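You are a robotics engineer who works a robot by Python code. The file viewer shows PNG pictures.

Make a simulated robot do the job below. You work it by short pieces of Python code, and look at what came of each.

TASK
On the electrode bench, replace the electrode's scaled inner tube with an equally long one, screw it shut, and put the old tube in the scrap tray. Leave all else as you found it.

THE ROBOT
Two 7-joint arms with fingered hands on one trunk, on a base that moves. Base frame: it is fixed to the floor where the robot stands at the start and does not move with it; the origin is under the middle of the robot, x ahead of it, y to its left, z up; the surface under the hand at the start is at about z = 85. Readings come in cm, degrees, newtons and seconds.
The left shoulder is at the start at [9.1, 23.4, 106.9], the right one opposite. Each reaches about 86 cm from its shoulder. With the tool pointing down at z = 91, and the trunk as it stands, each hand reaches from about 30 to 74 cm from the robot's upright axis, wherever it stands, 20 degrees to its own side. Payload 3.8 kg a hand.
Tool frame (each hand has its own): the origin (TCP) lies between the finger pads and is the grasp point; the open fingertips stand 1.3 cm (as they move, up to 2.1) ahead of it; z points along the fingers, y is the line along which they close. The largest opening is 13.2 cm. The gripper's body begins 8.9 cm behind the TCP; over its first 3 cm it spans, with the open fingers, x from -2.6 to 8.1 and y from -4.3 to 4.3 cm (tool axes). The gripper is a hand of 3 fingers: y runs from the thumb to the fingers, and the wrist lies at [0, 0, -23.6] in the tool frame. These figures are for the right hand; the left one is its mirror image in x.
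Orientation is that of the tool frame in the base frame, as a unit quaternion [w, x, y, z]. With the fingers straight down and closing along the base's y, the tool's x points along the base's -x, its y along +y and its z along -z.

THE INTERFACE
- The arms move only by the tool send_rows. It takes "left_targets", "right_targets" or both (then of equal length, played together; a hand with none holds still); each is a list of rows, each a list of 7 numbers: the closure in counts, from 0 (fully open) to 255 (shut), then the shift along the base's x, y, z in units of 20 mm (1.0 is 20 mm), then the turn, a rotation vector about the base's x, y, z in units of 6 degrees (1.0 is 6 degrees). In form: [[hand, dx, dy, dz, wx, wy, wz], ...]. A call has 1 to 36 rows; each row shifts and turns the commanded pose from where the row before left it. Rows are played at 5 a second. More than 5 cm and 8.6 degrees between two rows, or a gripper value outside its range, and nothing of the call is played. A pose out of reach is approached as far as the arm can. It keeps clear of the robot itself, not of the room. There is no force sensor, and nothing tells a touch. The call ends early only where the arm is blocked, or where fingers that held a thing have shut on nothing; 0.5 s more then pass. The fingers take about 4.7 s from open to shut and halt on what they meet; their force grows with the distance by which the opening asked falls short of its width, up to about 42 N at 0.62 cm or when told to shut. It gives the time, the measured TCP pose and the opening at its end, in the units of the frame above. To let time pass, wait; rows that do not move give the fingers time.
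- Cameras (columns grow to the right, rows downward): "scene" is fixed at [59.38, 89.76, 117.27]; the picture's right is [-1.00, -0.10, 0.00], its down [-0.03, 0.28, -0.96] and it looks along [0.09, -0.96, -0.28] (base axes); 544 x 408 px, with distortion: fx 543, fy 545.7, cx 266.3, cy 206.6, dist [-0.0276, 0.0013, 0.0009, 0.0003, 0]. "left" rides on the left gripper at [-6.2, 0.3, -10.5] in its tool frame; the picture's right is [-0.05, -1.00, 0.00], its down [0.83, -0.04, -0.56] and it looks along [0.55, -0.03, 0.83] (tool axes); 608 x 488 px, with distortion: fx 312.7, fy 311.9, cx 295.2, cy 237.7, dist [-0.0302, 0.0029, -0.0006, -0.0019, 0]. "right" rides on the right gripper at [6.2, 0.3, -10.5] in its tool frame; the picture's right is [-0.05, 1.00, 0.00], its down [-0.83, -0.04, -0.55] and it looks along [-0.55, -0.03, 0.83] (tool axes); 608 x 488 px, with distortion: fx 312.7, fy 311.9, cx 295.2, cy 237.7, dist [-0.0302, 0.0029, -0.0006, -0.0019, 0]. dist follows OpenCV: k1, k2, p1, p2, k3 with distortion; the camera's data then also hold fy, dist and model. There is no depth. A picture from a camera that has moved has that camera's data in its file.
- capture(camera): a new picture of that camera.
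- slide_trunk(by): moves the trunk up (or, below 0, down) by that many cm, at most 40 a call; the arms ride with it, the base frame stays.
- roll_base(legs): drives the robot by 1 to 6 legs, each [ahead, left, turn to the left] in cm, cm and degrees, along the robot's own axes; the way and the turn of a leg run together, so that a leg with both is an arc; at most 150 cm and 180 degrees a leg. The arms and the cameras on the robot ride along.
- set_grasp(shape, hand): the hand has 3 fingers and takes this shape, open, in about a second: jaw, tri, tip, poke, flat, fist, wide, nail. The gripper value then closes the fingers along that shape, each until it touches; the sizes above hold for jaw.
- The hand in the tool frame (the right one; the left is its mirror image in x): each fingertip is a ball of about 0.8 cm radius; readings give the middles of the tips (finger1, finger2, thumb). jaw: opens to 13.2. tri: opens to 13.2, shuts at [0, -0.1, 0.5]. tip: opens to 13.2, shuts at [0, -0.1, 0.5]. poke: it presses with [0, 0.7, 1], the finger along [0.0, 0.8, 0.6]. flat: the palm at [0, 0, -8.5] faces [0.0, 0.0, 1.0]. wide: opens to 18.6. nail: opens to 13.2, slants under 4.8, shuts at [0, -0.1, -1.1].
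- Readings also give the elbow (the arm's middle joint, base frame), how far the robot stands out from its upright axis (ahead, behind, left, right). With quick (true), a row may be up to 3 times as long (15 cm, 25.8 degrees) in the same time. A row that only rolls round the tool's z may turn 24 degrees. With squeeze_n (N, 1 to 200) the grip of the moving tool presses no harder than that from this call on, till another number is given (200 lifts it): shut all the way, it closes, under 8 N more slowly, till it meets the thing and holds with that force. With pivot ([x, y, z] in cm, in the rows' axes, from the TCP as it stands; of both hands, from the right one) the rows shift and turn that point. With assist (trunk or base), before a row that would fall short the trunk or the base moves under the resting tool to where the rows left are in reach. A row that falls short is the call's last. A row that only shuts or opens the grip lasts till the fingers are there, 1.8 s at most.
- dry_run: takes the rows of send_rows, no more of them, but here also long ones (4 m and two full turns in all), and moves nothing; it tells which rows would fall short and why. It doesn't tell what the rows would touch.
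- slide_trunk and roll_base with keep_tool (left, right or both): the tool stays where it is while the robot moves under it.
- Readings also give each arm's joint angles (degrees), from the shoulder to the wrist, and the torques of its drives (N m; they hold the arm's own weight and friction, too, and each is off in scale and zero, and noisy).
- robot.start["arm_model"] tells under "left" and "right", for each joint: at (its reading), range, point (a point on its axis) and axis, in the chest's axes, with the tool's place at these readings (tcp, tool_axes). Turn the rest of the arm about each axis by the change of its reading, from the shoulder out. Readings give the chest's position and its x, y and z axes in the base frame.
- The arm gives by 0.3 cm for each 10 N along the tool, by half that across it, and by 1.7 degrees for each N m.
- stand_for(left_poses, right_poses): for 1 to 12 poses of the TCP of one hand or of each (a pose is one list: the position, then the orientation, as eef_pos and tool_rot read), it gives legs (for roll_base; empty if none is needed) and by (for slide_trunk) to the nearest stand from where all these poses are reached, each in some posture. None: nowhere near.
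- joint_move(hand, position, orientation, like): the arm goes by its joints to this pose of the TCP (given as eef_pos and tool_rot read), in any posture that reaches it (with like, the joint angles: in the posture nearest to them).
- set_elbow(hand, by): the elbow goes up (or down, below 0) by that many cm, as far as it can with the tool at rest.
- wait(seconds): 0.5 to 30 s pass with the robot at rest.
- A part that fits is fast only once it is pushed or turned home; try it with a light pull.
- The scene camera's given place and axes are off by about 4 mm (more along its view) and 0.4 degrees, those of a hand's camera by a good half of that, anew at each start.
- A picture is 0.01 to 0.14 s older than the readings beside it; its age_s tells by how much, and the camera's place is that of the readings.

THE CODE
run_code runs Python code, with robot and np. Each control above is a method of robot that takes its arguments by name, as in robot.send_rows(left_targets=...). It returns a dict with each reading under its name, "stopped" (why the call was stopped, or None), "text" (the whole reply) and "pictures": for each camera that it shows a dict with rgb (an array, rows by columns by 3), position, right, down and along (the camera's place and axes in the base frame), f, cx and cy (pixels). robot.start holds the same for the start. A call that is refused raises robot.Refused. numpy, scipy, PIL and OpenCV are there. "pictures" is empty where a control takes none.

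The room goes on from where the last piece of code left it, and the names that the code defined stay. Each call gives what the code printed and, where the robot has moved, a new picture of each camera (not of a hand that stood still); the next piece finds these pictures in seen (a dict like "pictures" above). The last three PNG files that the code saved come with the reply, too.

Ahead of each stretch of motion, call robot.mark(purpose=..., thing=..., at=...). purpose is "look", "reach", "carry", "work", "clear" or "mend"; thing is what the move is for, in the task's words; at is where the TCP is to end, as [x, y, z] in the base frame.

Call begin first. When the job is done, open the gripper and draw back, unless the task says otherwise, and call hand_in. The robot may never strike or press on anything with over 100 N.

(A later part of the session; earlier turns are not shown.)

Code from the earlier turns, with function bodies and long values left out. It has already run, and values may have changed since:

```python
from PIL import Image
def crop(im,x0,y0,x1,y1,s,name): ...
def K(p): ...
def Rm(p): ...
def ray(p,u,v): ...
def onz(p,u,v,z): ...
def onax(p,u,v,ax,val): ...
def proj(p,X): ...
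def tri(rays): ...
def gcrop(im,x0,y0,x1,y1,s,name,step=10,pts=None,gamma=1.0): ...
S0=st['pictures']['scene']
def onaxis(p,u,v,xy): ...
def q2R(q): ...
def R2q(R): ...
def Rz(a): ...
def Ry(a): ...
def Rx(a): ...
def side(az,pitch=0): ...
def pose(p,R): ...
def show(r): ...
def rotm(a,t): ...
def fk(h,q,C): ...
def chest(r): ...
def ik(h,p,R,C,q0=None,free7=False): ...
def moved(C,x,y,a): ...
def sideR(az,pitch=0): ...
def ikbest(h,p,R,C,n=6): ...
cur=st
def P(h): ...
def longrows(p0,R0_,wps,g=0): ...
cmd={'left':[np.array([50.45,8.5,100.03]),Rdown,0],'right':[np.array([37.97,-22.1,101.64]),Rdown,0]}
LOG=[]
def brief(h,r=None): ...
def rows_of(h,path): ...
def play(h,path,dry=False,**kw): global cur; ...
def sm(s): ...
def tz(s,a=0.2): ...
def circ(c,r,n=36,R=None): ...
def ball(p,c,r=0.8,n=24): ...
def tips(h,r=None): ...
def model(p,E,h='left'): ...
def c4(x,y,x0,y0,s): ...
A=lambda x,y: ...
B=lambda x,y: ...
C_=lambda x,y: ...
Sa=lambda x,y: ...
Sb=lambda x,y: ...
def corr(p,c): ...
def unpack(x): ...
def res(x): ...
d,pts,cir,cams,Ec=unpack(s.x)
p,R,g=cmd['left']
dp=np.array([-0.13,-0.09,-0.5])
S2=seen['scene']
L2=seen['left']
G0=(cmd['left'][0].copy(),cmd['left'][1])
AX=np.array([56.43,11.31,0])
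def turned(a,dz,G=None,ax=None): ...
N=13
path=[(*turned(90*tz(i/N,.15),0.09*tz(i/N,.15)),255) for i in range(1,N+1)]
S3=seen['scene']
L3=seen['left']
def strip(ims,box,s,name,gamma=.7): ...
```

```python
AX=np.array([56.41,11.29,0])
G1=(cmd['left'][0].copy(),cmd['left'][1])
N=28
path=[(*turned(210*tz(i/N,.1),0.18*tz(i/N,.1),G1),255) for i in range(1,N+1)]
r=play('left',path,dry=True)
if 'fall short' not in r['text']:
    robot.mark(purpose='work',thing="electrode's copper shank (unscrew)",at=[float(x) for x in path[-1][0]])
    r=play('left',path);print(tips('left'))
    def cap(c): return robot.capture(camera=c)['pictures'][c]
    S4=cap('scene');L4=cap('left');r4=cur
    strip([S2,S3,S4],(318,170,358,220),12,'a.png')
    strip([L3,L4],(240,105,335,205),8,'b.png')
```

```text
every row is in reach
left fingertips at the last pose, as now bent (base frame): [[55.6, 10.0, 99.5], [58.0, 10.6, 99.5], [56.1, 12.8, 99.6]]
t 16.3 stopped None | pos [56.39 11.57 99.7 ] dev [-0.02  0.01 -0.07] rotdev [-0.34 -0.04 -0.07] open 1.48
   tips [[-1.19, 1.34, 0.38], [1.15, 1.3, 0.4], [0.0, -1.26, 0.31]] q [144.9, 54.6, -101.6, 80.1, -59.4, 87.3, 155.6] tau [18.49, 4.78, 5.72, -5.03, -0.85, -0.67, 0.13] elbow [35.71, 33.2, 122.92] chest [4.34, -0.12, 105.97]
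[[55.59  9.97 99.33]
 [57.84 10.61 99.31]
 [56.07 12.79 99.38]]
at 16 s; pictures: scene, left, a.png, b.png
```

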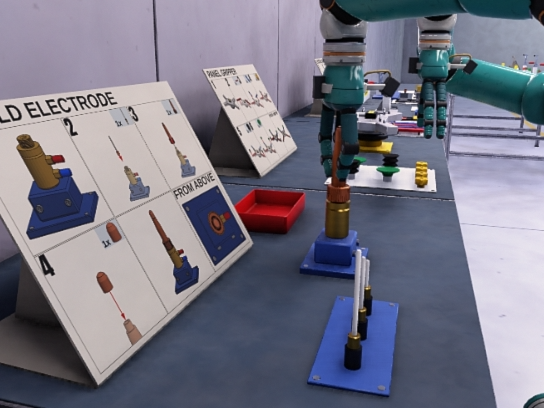

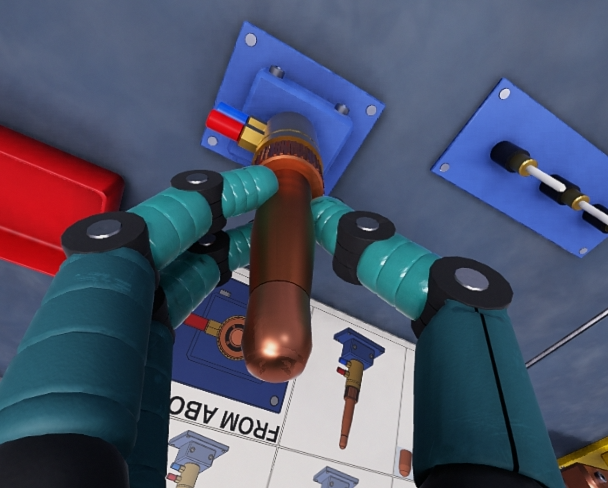

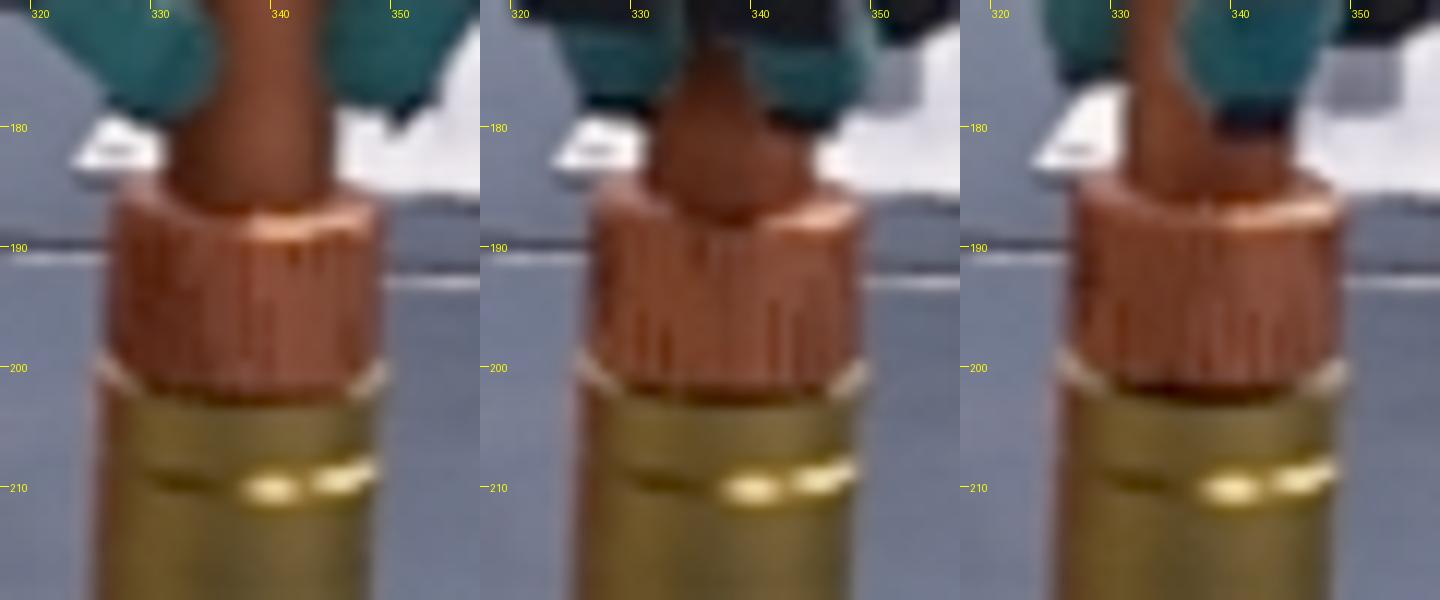

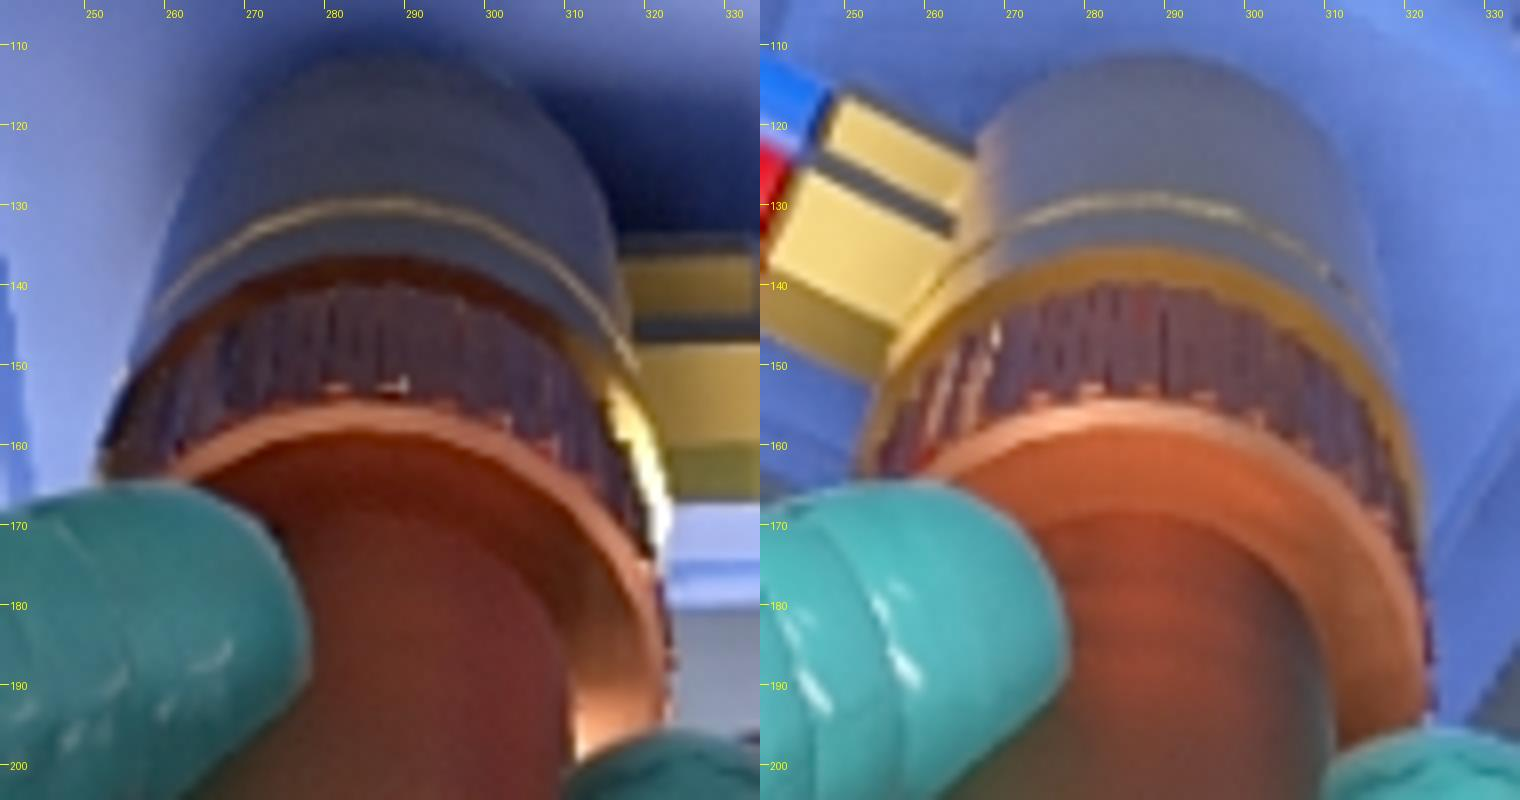

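```python
def prof(total,mx=22):
    n=int(np.ceil(abs(total)/mx/0.85));return np.diff([total*tz(i/n,.15) for i in range(n+1)])
def spin(items,dry=False):
    """items: (grip, dz, dangle) about the electrode's axis"""
    global cur
    p,R,g=cmd['left'];piv=[float(AX[0]-p[0]),float(AX[1]-p[1]),0.0]
    rows=[[float(g),0,0,float(dz/2),0,0,float(a/6)] for g,dz,a in items]
    if dry:
        r=robot.dry_run(left_targets=rows,pivot=piv);print(r['text']);return r
    r=robot.send_rows(left_targets=rows,pivot=piv);cur=r;LOG.append(r)
    cmd['left']=[*turned(sum(i[2] for i in items),sum(i[1] for i in items),(p,R)),items[-1][0]]
    brief('left')
    if r['stopped']: print(r['text'])
    return r
robot.mark(purpose='work',thing="electrode's copper shank (unscrew)",at=[float(x) for x in cmd['left'][0]+[0,0,.15]])
r=spin([(192,0,0)]+[(192,0,a) for a in prof(-310)]+[(255,0,0)])
if not r['stopped'] and r['left_opening']<1.6:
    r=spin([(255,0.13,0)]+[(255,0,a) for a in prof(310)])
    S5=cap('scene');L5=cap('left');r5=cur
    strip([S2,S4,S5],(318,170,358,220),12,'a.png')
    strip([L4,L5],(240,105,335,205),8,'b.png')
```

```text
t 22.7 stopped None | pos [56.22 11.44 99.75] dev [ 0.02 -0.02 -0.02] rotdev [-0.04 -0.16 -0.16] open 1.37
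   tips [[-1.25, 1.44, 0.52], [1.15, 1.3, 0.4], [-0.11, -1.35, 0.25]] q [126.6, 53.3, -70.3, 80.4, -77.1, 103.4, -147.5] tau [16.43, 5.36, 5.87, -2.08, -0.26, -0.51, 0.04] elbow [38.36, 34.26, 115.78] chest [4.34, -0.12, 106.0]
t 26.8 stopped None | pos [56.34 11.73 99.94] dev [-0.07  0.17  0.04] rotdev [-0.11 -0.01 -0.18] open 1.38
   tips [[-1.22, 1.27, 0.43], [1.19, 1.2, 0.43], [0.02, -1.32, 0.26]] q [144.5, 54.5, -100.5, 79.7, -59.9, 88.1, 155.8] tau [16.83, 5.13, 6.01, -5.17, -0.78, -0.85, 0.15] elbow [35.36, 33.43, 123.27] chest [4.32, -0.13, 105.98]
at 27 s; pictures: scene, a.png, b.png
```

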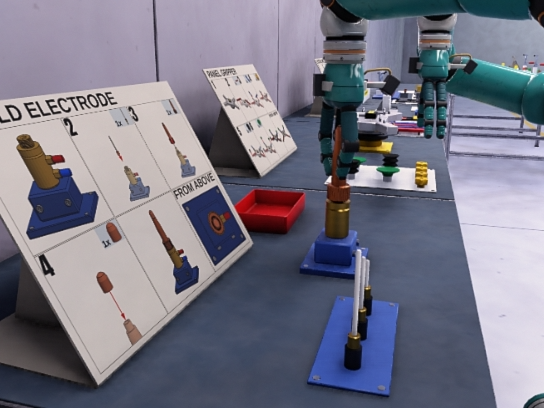

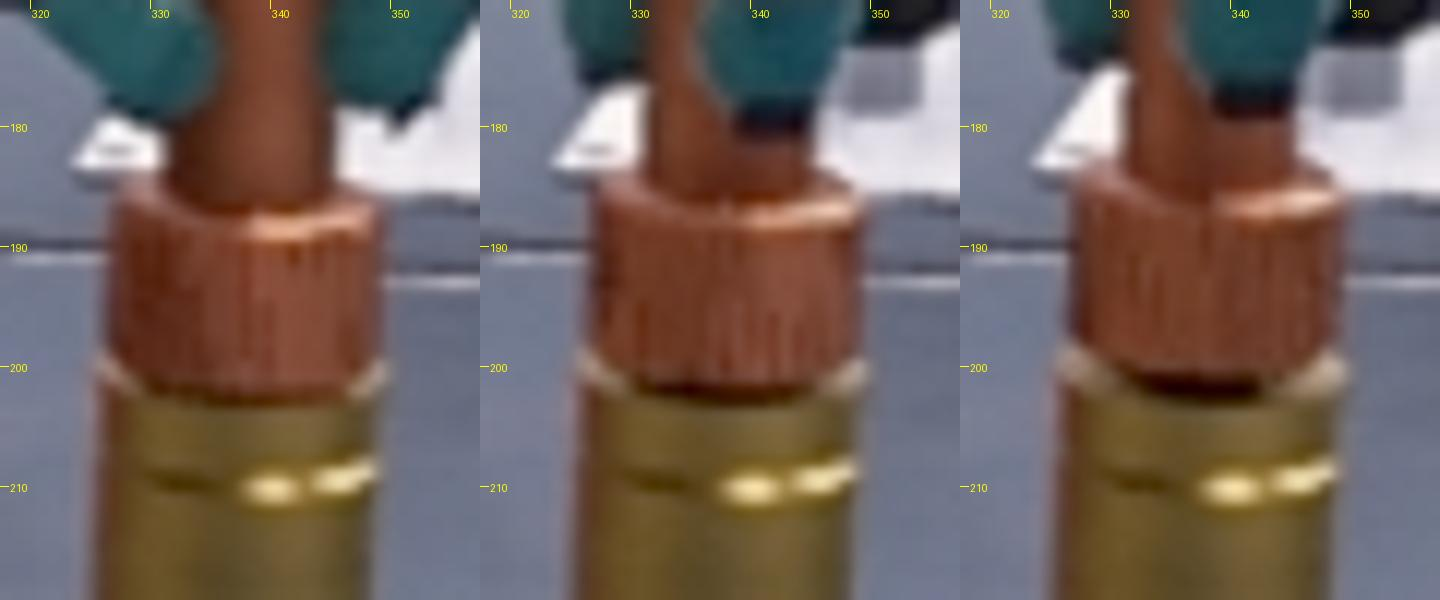

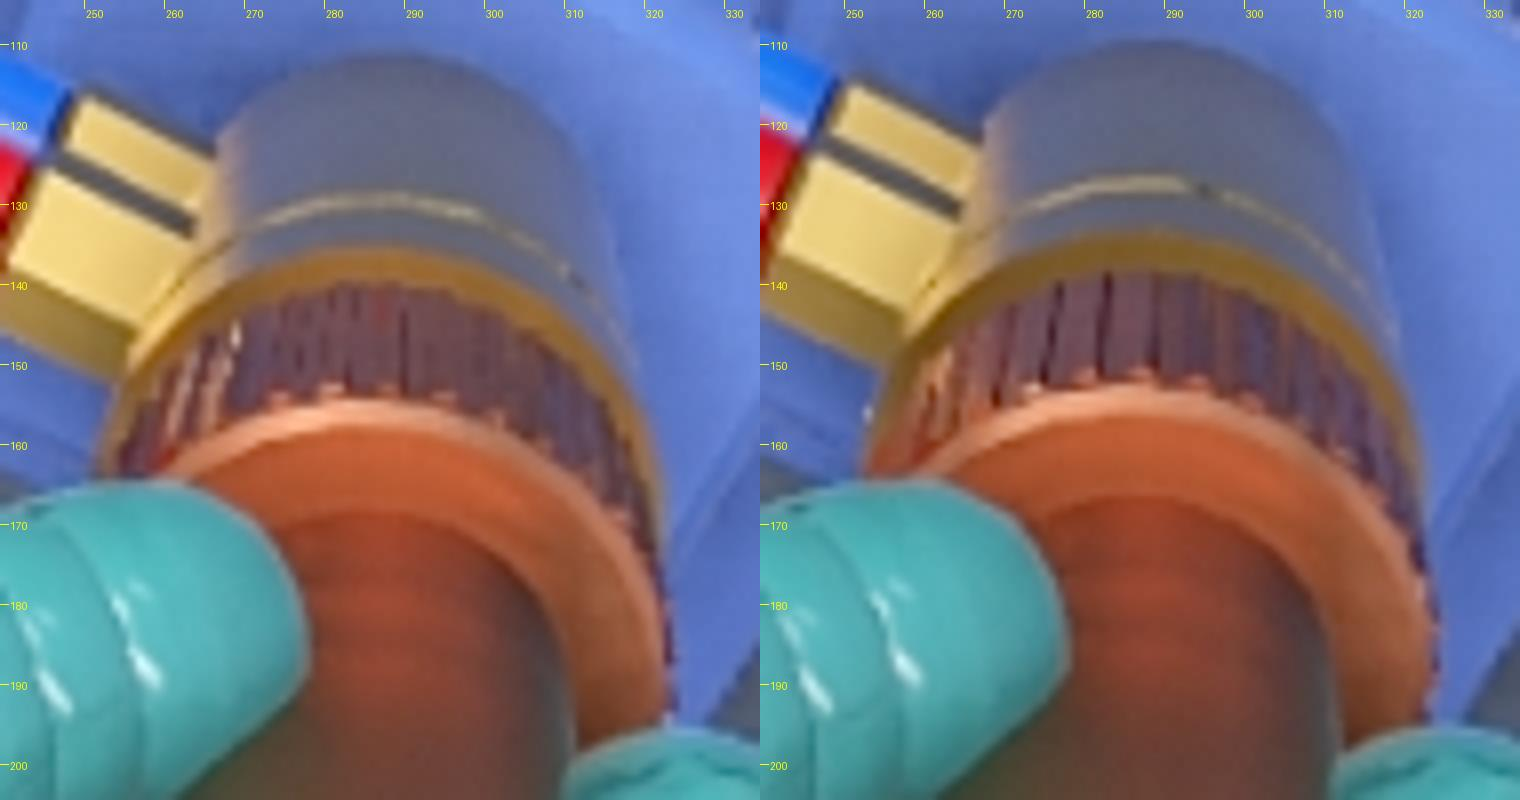

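```python
robot.mark(purpose='work',thing="electrode's copper shank (light pull)",at=[float(x) for x in cmd['left'][0]+[0,0,.3]])
r=spin([(255,0.15,0),(255,0.15,0)])
S6=cap('scene');L6=cap('left');r6=cur
strip([S2,S5,S6],(318,170,358,220),12,'a.png')
strip([L5,L6],(240,105,335,205),8,'b.png')
```

```text
t 27.3 stopped None | pos [56.34 11.74 99.95] dev [-0.07  0.18 -0.25] rotdev [-0.36  0.07  0.17] open 1.38
   tips [[-1.22, 1.27, 0.43], [1.19, 1.2, 0.43], [0.02, -1.32, 0.26]] q [144.4, 54.6, -100.5, 79.7, -59.8, 88.2, 155.9] tau [19.39, 4.6, 6.32, -6.6, -0.81, -0.67, 0.05] elbow [35.9, 33.16, 123.11] chest [4.35, -0.12, 105.98]
at 27 s; pictures: scene, a.png, b.png
```

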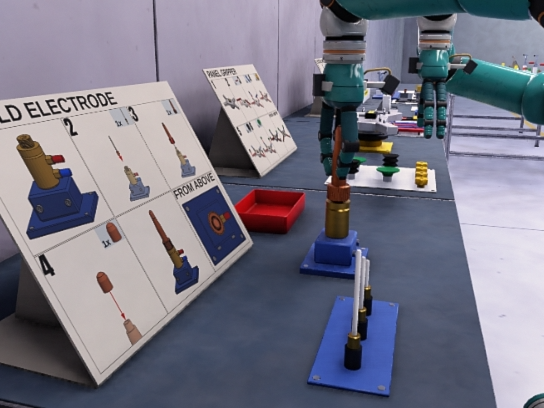

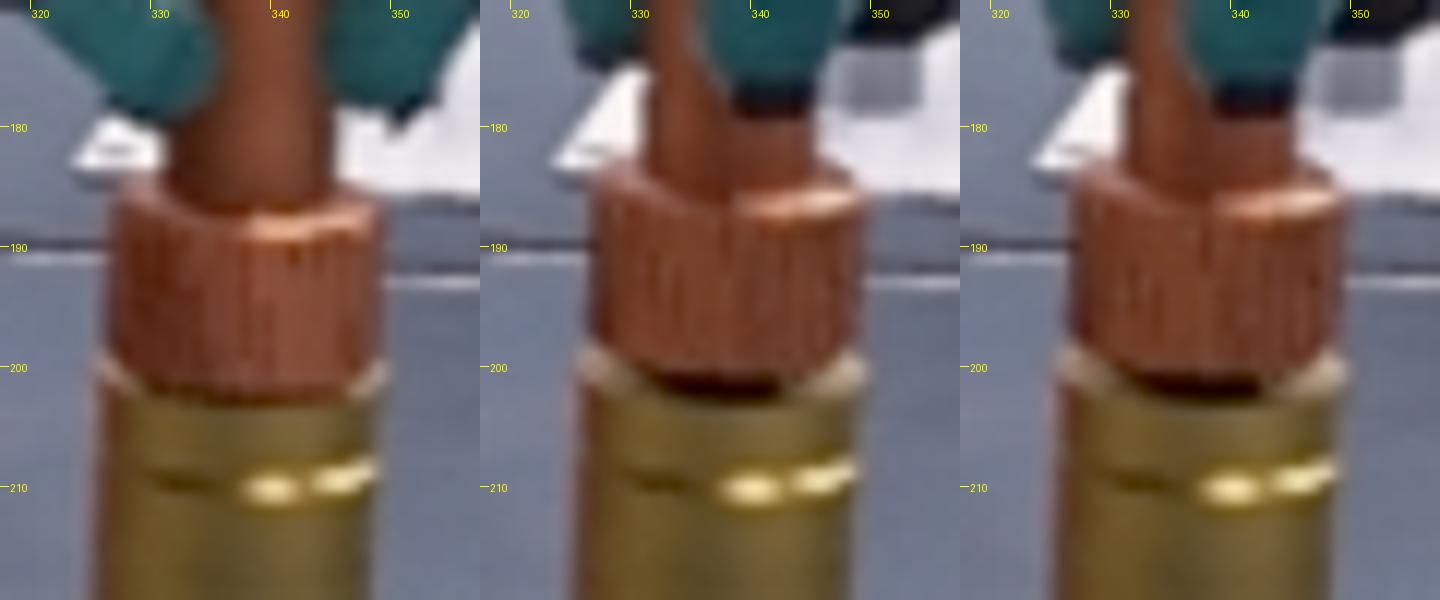

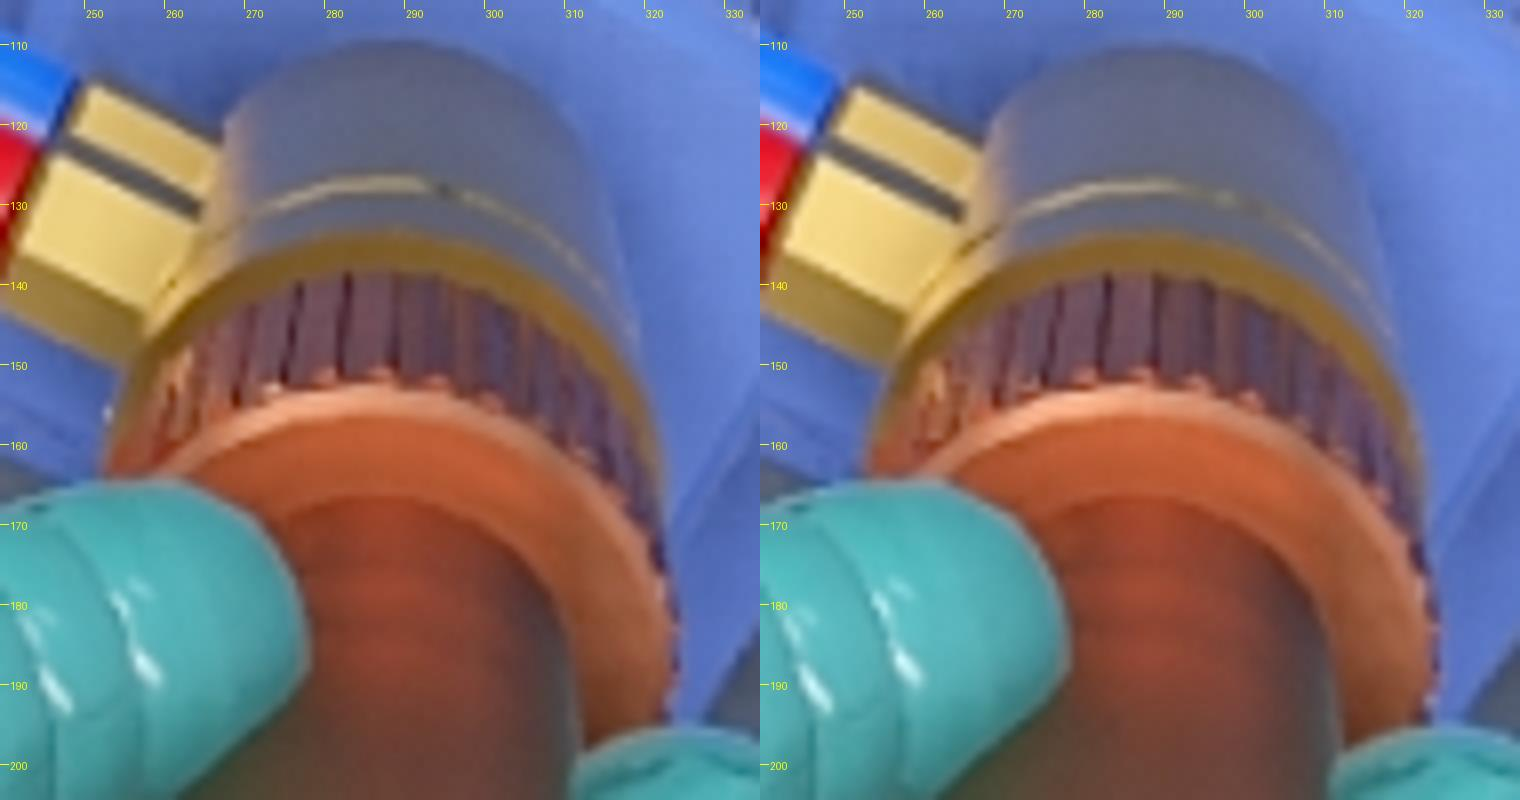

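```python
def unscrew_stroke(drop):
    robot.mark(purpose='work',thing="electrode's copper shank (unscrew)",at=[float(x) for x in cmd['left'][0]+[0,0,.4-drop]])
    r=spin([(192,-drop,0),(192,0,0)]+[(192,0,a) for a in prof(-310)]+[(255,0,0)])
    if not r['stopped'] and r['left_opening']<1.6:
        r=spin([(255,0.2,0)]+[(255,0,a) for a in prof(304)]+[(255,0.1,4),(255,0.1,2)])
unscrew_stroke(0.3)
S7=cap('scene');L7=cap('left');r7=cur
strip([S2,S6,S7],(318,170,358,220),12,'a.png')
strip([L6,L7],(240,105,335,205),8,'b.png')
```

```text
t 33.5 stopped None | pos [56.22 11.53 99.89] dev [ 0.02  0.07 -0.01] rotdev [ 0.03 -0.25 -0.16] open 1.39
   tips [[-1.22, 1.26, 0.48], [1.21, 1.3, 0.51], [0.04, -1.43, 0.32]] q [127.1, 53.4, -70.8, 80.3, -76.8, 103.2, -147.7] tau [18.24, 5.01, 6.34, -2.57, -0.19, 0.12, 0.02] elbow [38.5, 34.25, 116.13] chest [4.36, -0.13, 105.96]
t 37.8 stopped None | pos [ 56.36  11.47 100.08] dev [-0.05 -0.09 -0.22] rotdev [-0.14  0.21  0.06] open 1.31
   tips [[-1.22, 1.26, 0.48], [1.19, 1.21, 0.55], [0.04, -1.43, 0.32]] q [144.7, 54.3, -100.7, 79.4, -59.6, 88.5, 155.9] tau [20.78, 5.69, 7.38, -6.38, -1.25, -0.6, 0.05] elbow [35.44, 33.16, 123.2] chest [4.37, -0.13, 106.02]
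at 38 s; pictures: scene, a.png, b.png
```

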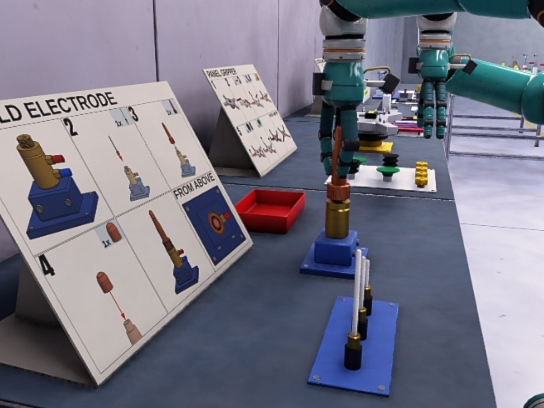

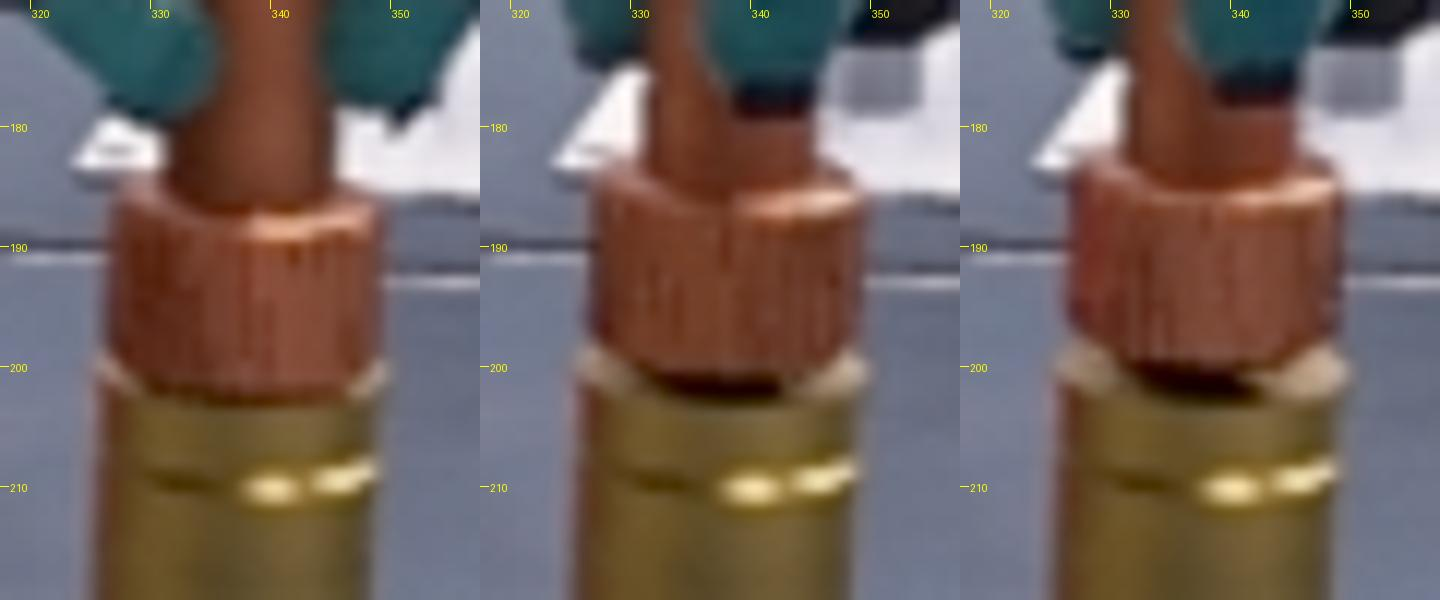

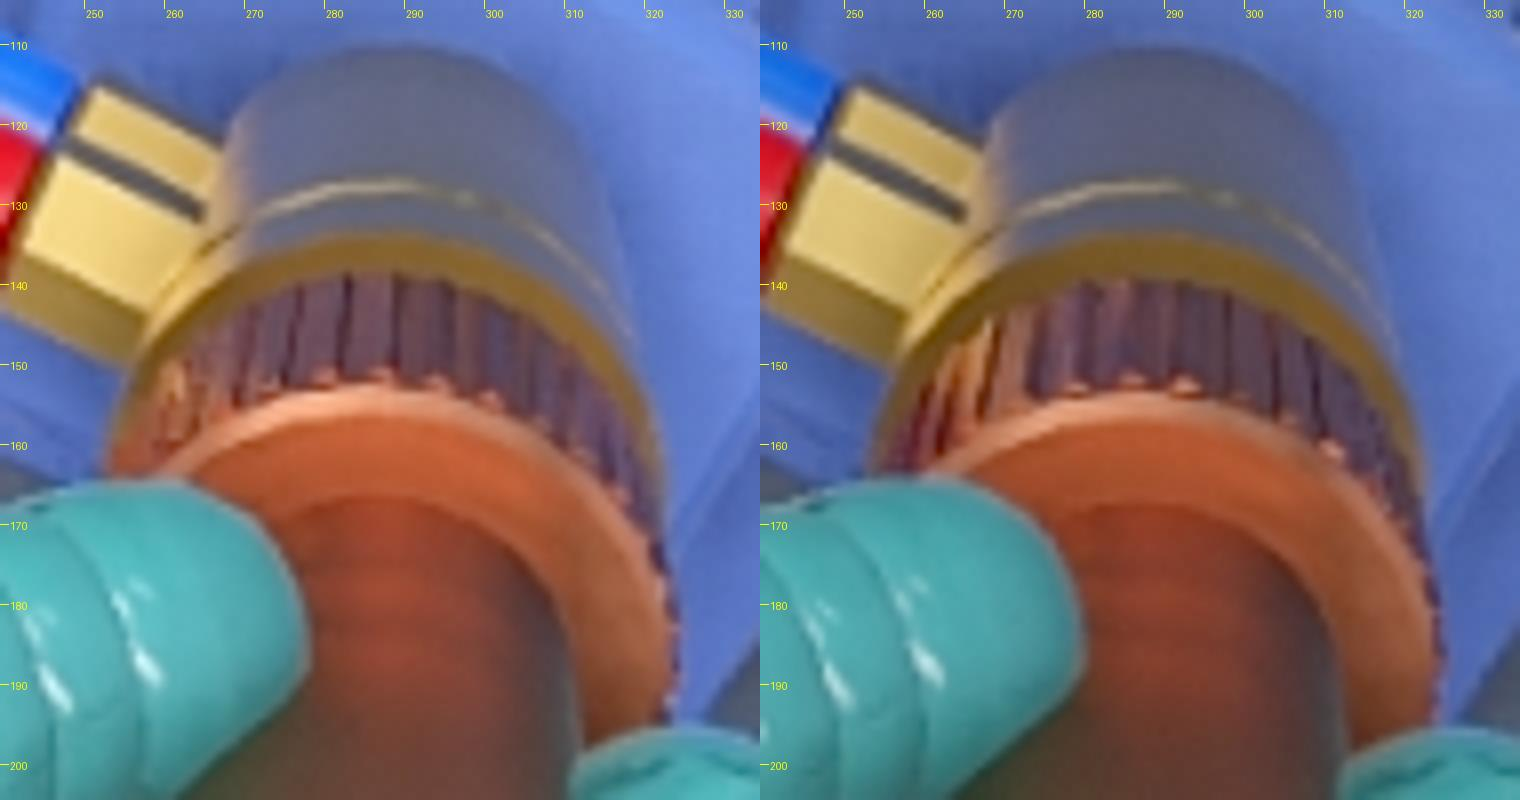

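```python
unscrew_stroke(0.3)
S8=cap('scene');L8=cap('left');r8=cur
strip([S6,S7,S8],(318,170,358,220),12,'a.png')
strip([L7,L8],(240,105,335,205),8,'b.png')
```

```text
t 43.5 stopped None | pos [ 56.21  11.49 100.15] dev [0.01 0.03 0.15] rotdev [-0.16  0.04 -0.  ] open 1.32
   tips [[-1.18, 1.33, 0.5], [1.19, 1.21, 0.55], [0.04, -1.43, 0.32]] q [126.9, 53.3, -70.4, 79.9, -76.8, 103.6, -147.7] tau [16.74, 6.06, 5.58, -2.16, -0.19, -0.34, 0.14] elbow [38.38, 33.98, 115.96] chest [4.34, -0.12, 106.01]
t 47.9 stopped None | pos [ 56.29  11.57 100.35] dev [-0.12  0.01 -0.05] rotdev [-0.37  0.18  0.17] open 1.27
   tips [[-1.18, 1.33, 0.5], [1.19, 1.21, 0.55], [0.03, -1.4, 0.33]] q [144.5, 54.5, -100.1, 79.2, -59.8, 88.9, 156.0] tau [19.38, 4.44, 6.12, -5.14, -0.55, -0.35, 0.08] elbow [35.57, 32.95, 123.12] chest [4.38, -0.12, 105.99]
at 48 s; pictures: scene, a.png, b.png
```

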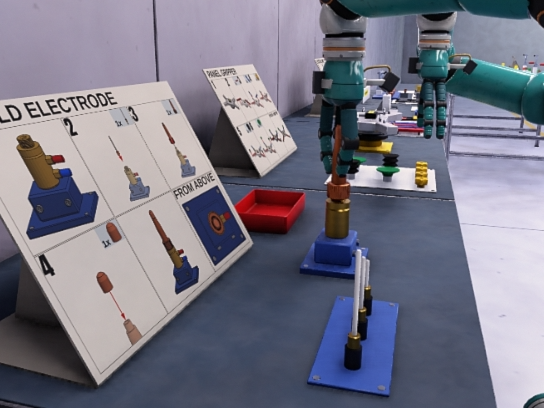

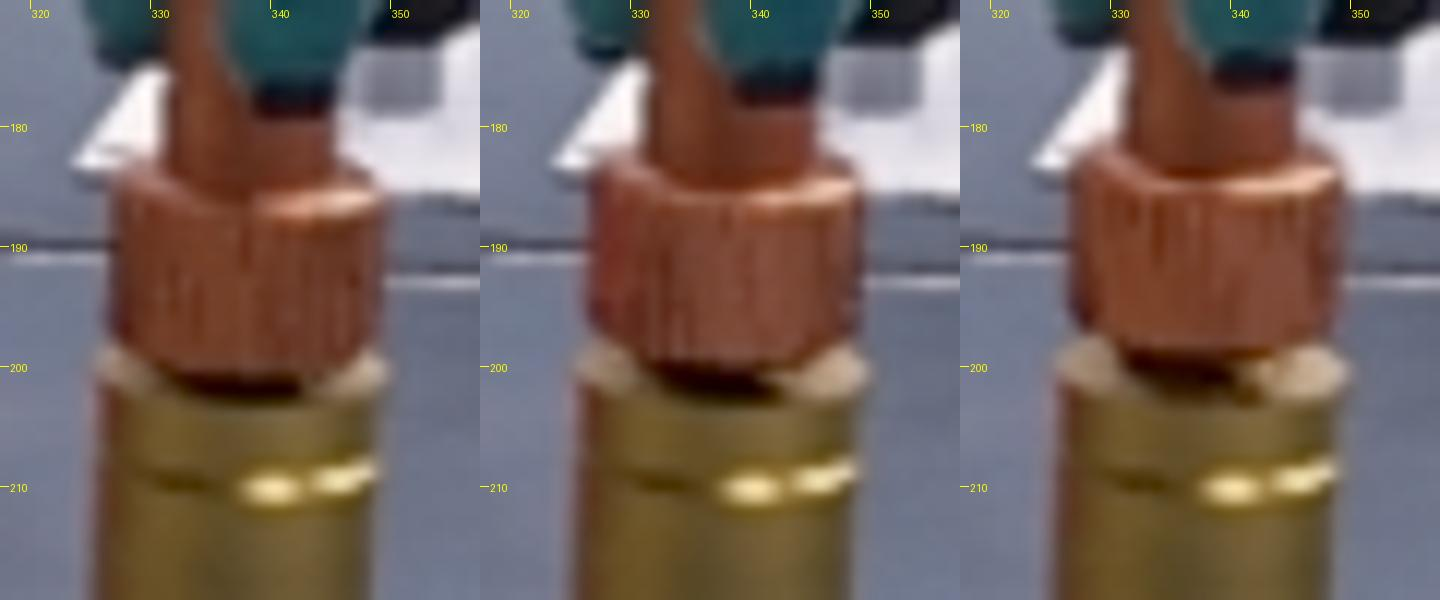

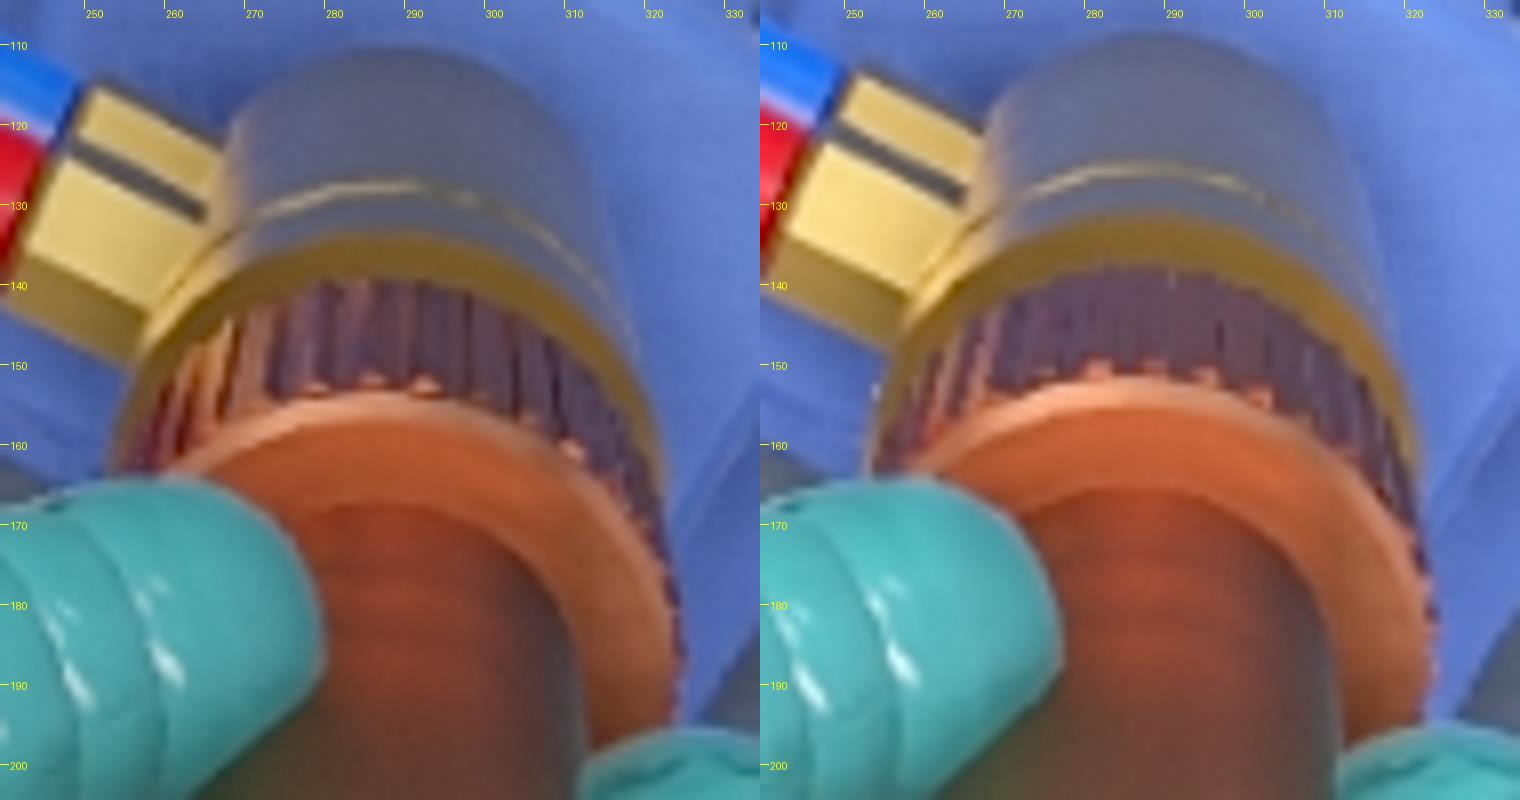

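```python
def nutv(S):
    a=S['rgb'][176:193,342:346].astype(float).mean(1); b=a[:,0]+0.0*a[:,1]
    i=int(np.argmax(b[1:-1]))+1; w=np.maximum(b[i-2:i+3]-np.sort(b[i-2:i+3])[0],0)
    return 176+i+float(w@np.arange(-2,3)/w.sum())
print([round(nutv(S),2) for S in (S0,S2,S3,S4,S5,S6,S7,S8)])
unscrew_stroke(0.3)
S9=cap('scene');L9=cap('left');r9=cur;print(nutv(S9))
strip([S7,S8,S9],(318,170,358,220),12,'a.png')
```

```text
[188.43, 188.4, 188.13, 187.68, 186.5, 186.48, 185.86, 184.89]
t 53.6 stopped None | pos [ 56.19  11.49 100.23] dev [-0.01  0.03  0.13] rotdev [-0.13 -0.22  0.35] open 1.38
   tips [[-1.18, 1.33, 0.5], [1.19, 1.21, 0.55], [0.01, -1.37, 0.32]] q [126.6, 53.2, -69.7, 80.1, -77.3, 103.8, -147.2] tau [16.2, 5.73, 5.8, -1.98, -0.16, -0.18, 0.08] elbow [38.41, 34.33, 115.82] chest [4.46, 0.05, 106.09]
t 57.9 stopped None | pos [ 56.47  11.52 100.51] dev [ 0.06 -0.04  0.01] rotdev [-0.26  0.2   0.17] open 1.34
   tips [[-1.18, 1.3, 0.5], [1.19, 1.21, 0.55], [0.01, -1.37, 0.32]] q [144.8, 54.2, -100.3, 78.6, -59.5, 89.1, 155.6] tau [16.6, 4.74, 4.35, -4.54, -0.26, 0.08, 0.06] elbow [35.23, 33.07, 123.03] chest [4.56, -0.0, 106.13]
182.19824753559692
at 58 s; pictures: scene, a.png
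```

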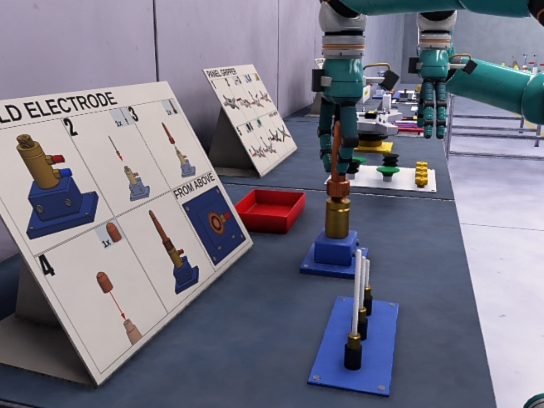

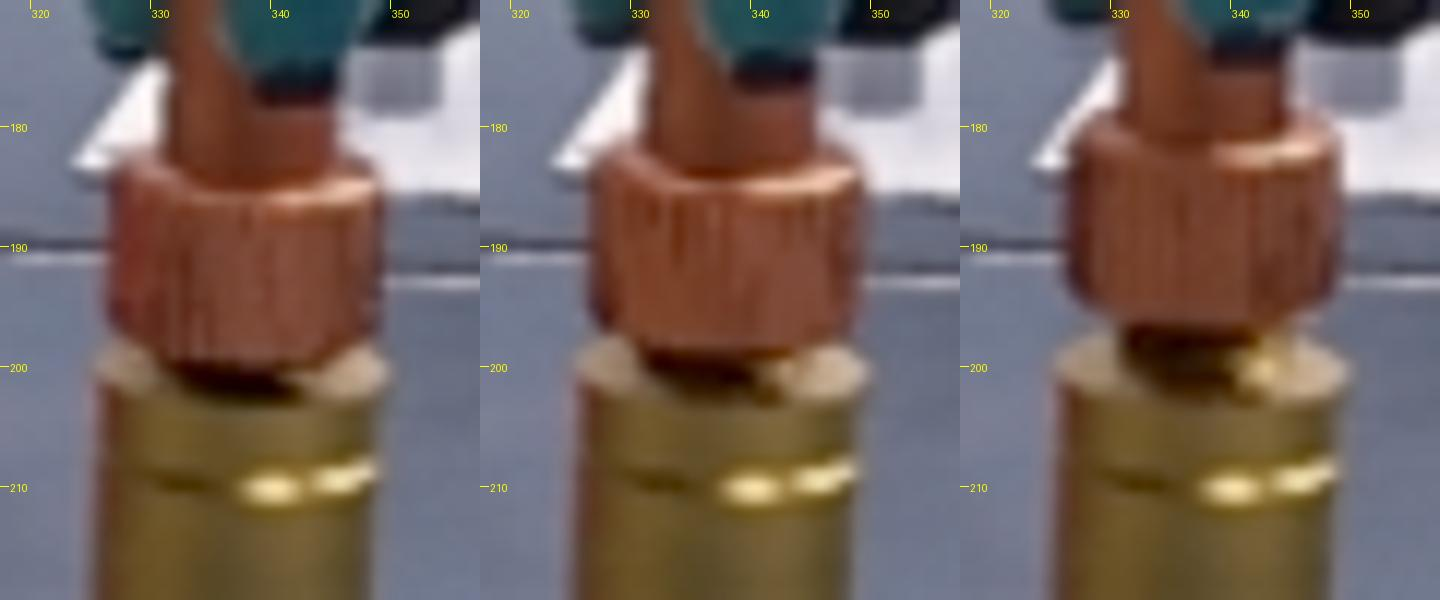

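```python
FREE=(cmd['left'][0].copy(),cmd['left'][1])
p,R,g=cmd['left'];N=16
path=[(p+[0,0,10.8*tz(i/N,.3)],R,255) for i in range(1,N+1)]
r=play('left',path,dry=True)
if 'fall short' not in r['text']:
    robot.mark(purpose='carry',thing="electrode's copper shank",at=[float(x) for x in path[-1][0]])
    r=play('left',path)
    S10=cap('scene');L10=cap('left');r10=cur
    gcrop(S10['rgb'],305,85,375,225,9,'a.png',gamma=.7)
    gcrop(L10['rgb'],220,60,360,220,7,'b.png',gamma=.7)
```

```text
every row is in reach
left fingertips at the last pose, as now bent (base frame): [[55.6, 10.0, 110.9], [57.9, 10.7, 110.9], [56.1, 12.9, 111.1]]
t 62.0 stopped None | pos [ 56.43  11.62 111.38] dev [0.02 0.06 0.08] rotdev [-0.   -0.    0.06] open 1.34
   tips [[-1.18, 1.3, 0.5], [1.19, 1.21, 0.55], [0.01, -1.37, 0.32]] q [152.0, 49.7, -97.1, 62.5, -56.5, 103.5, 149.5] tau [16.27, 3.79, 4.11, -4.05, 0.03, -0.15, 0.08] elbow [34.37, 29.86, 126.29] chest [4.56, -0.0, 106.13]
at 62 s; pictures: scene, left, a.png, b.png
```

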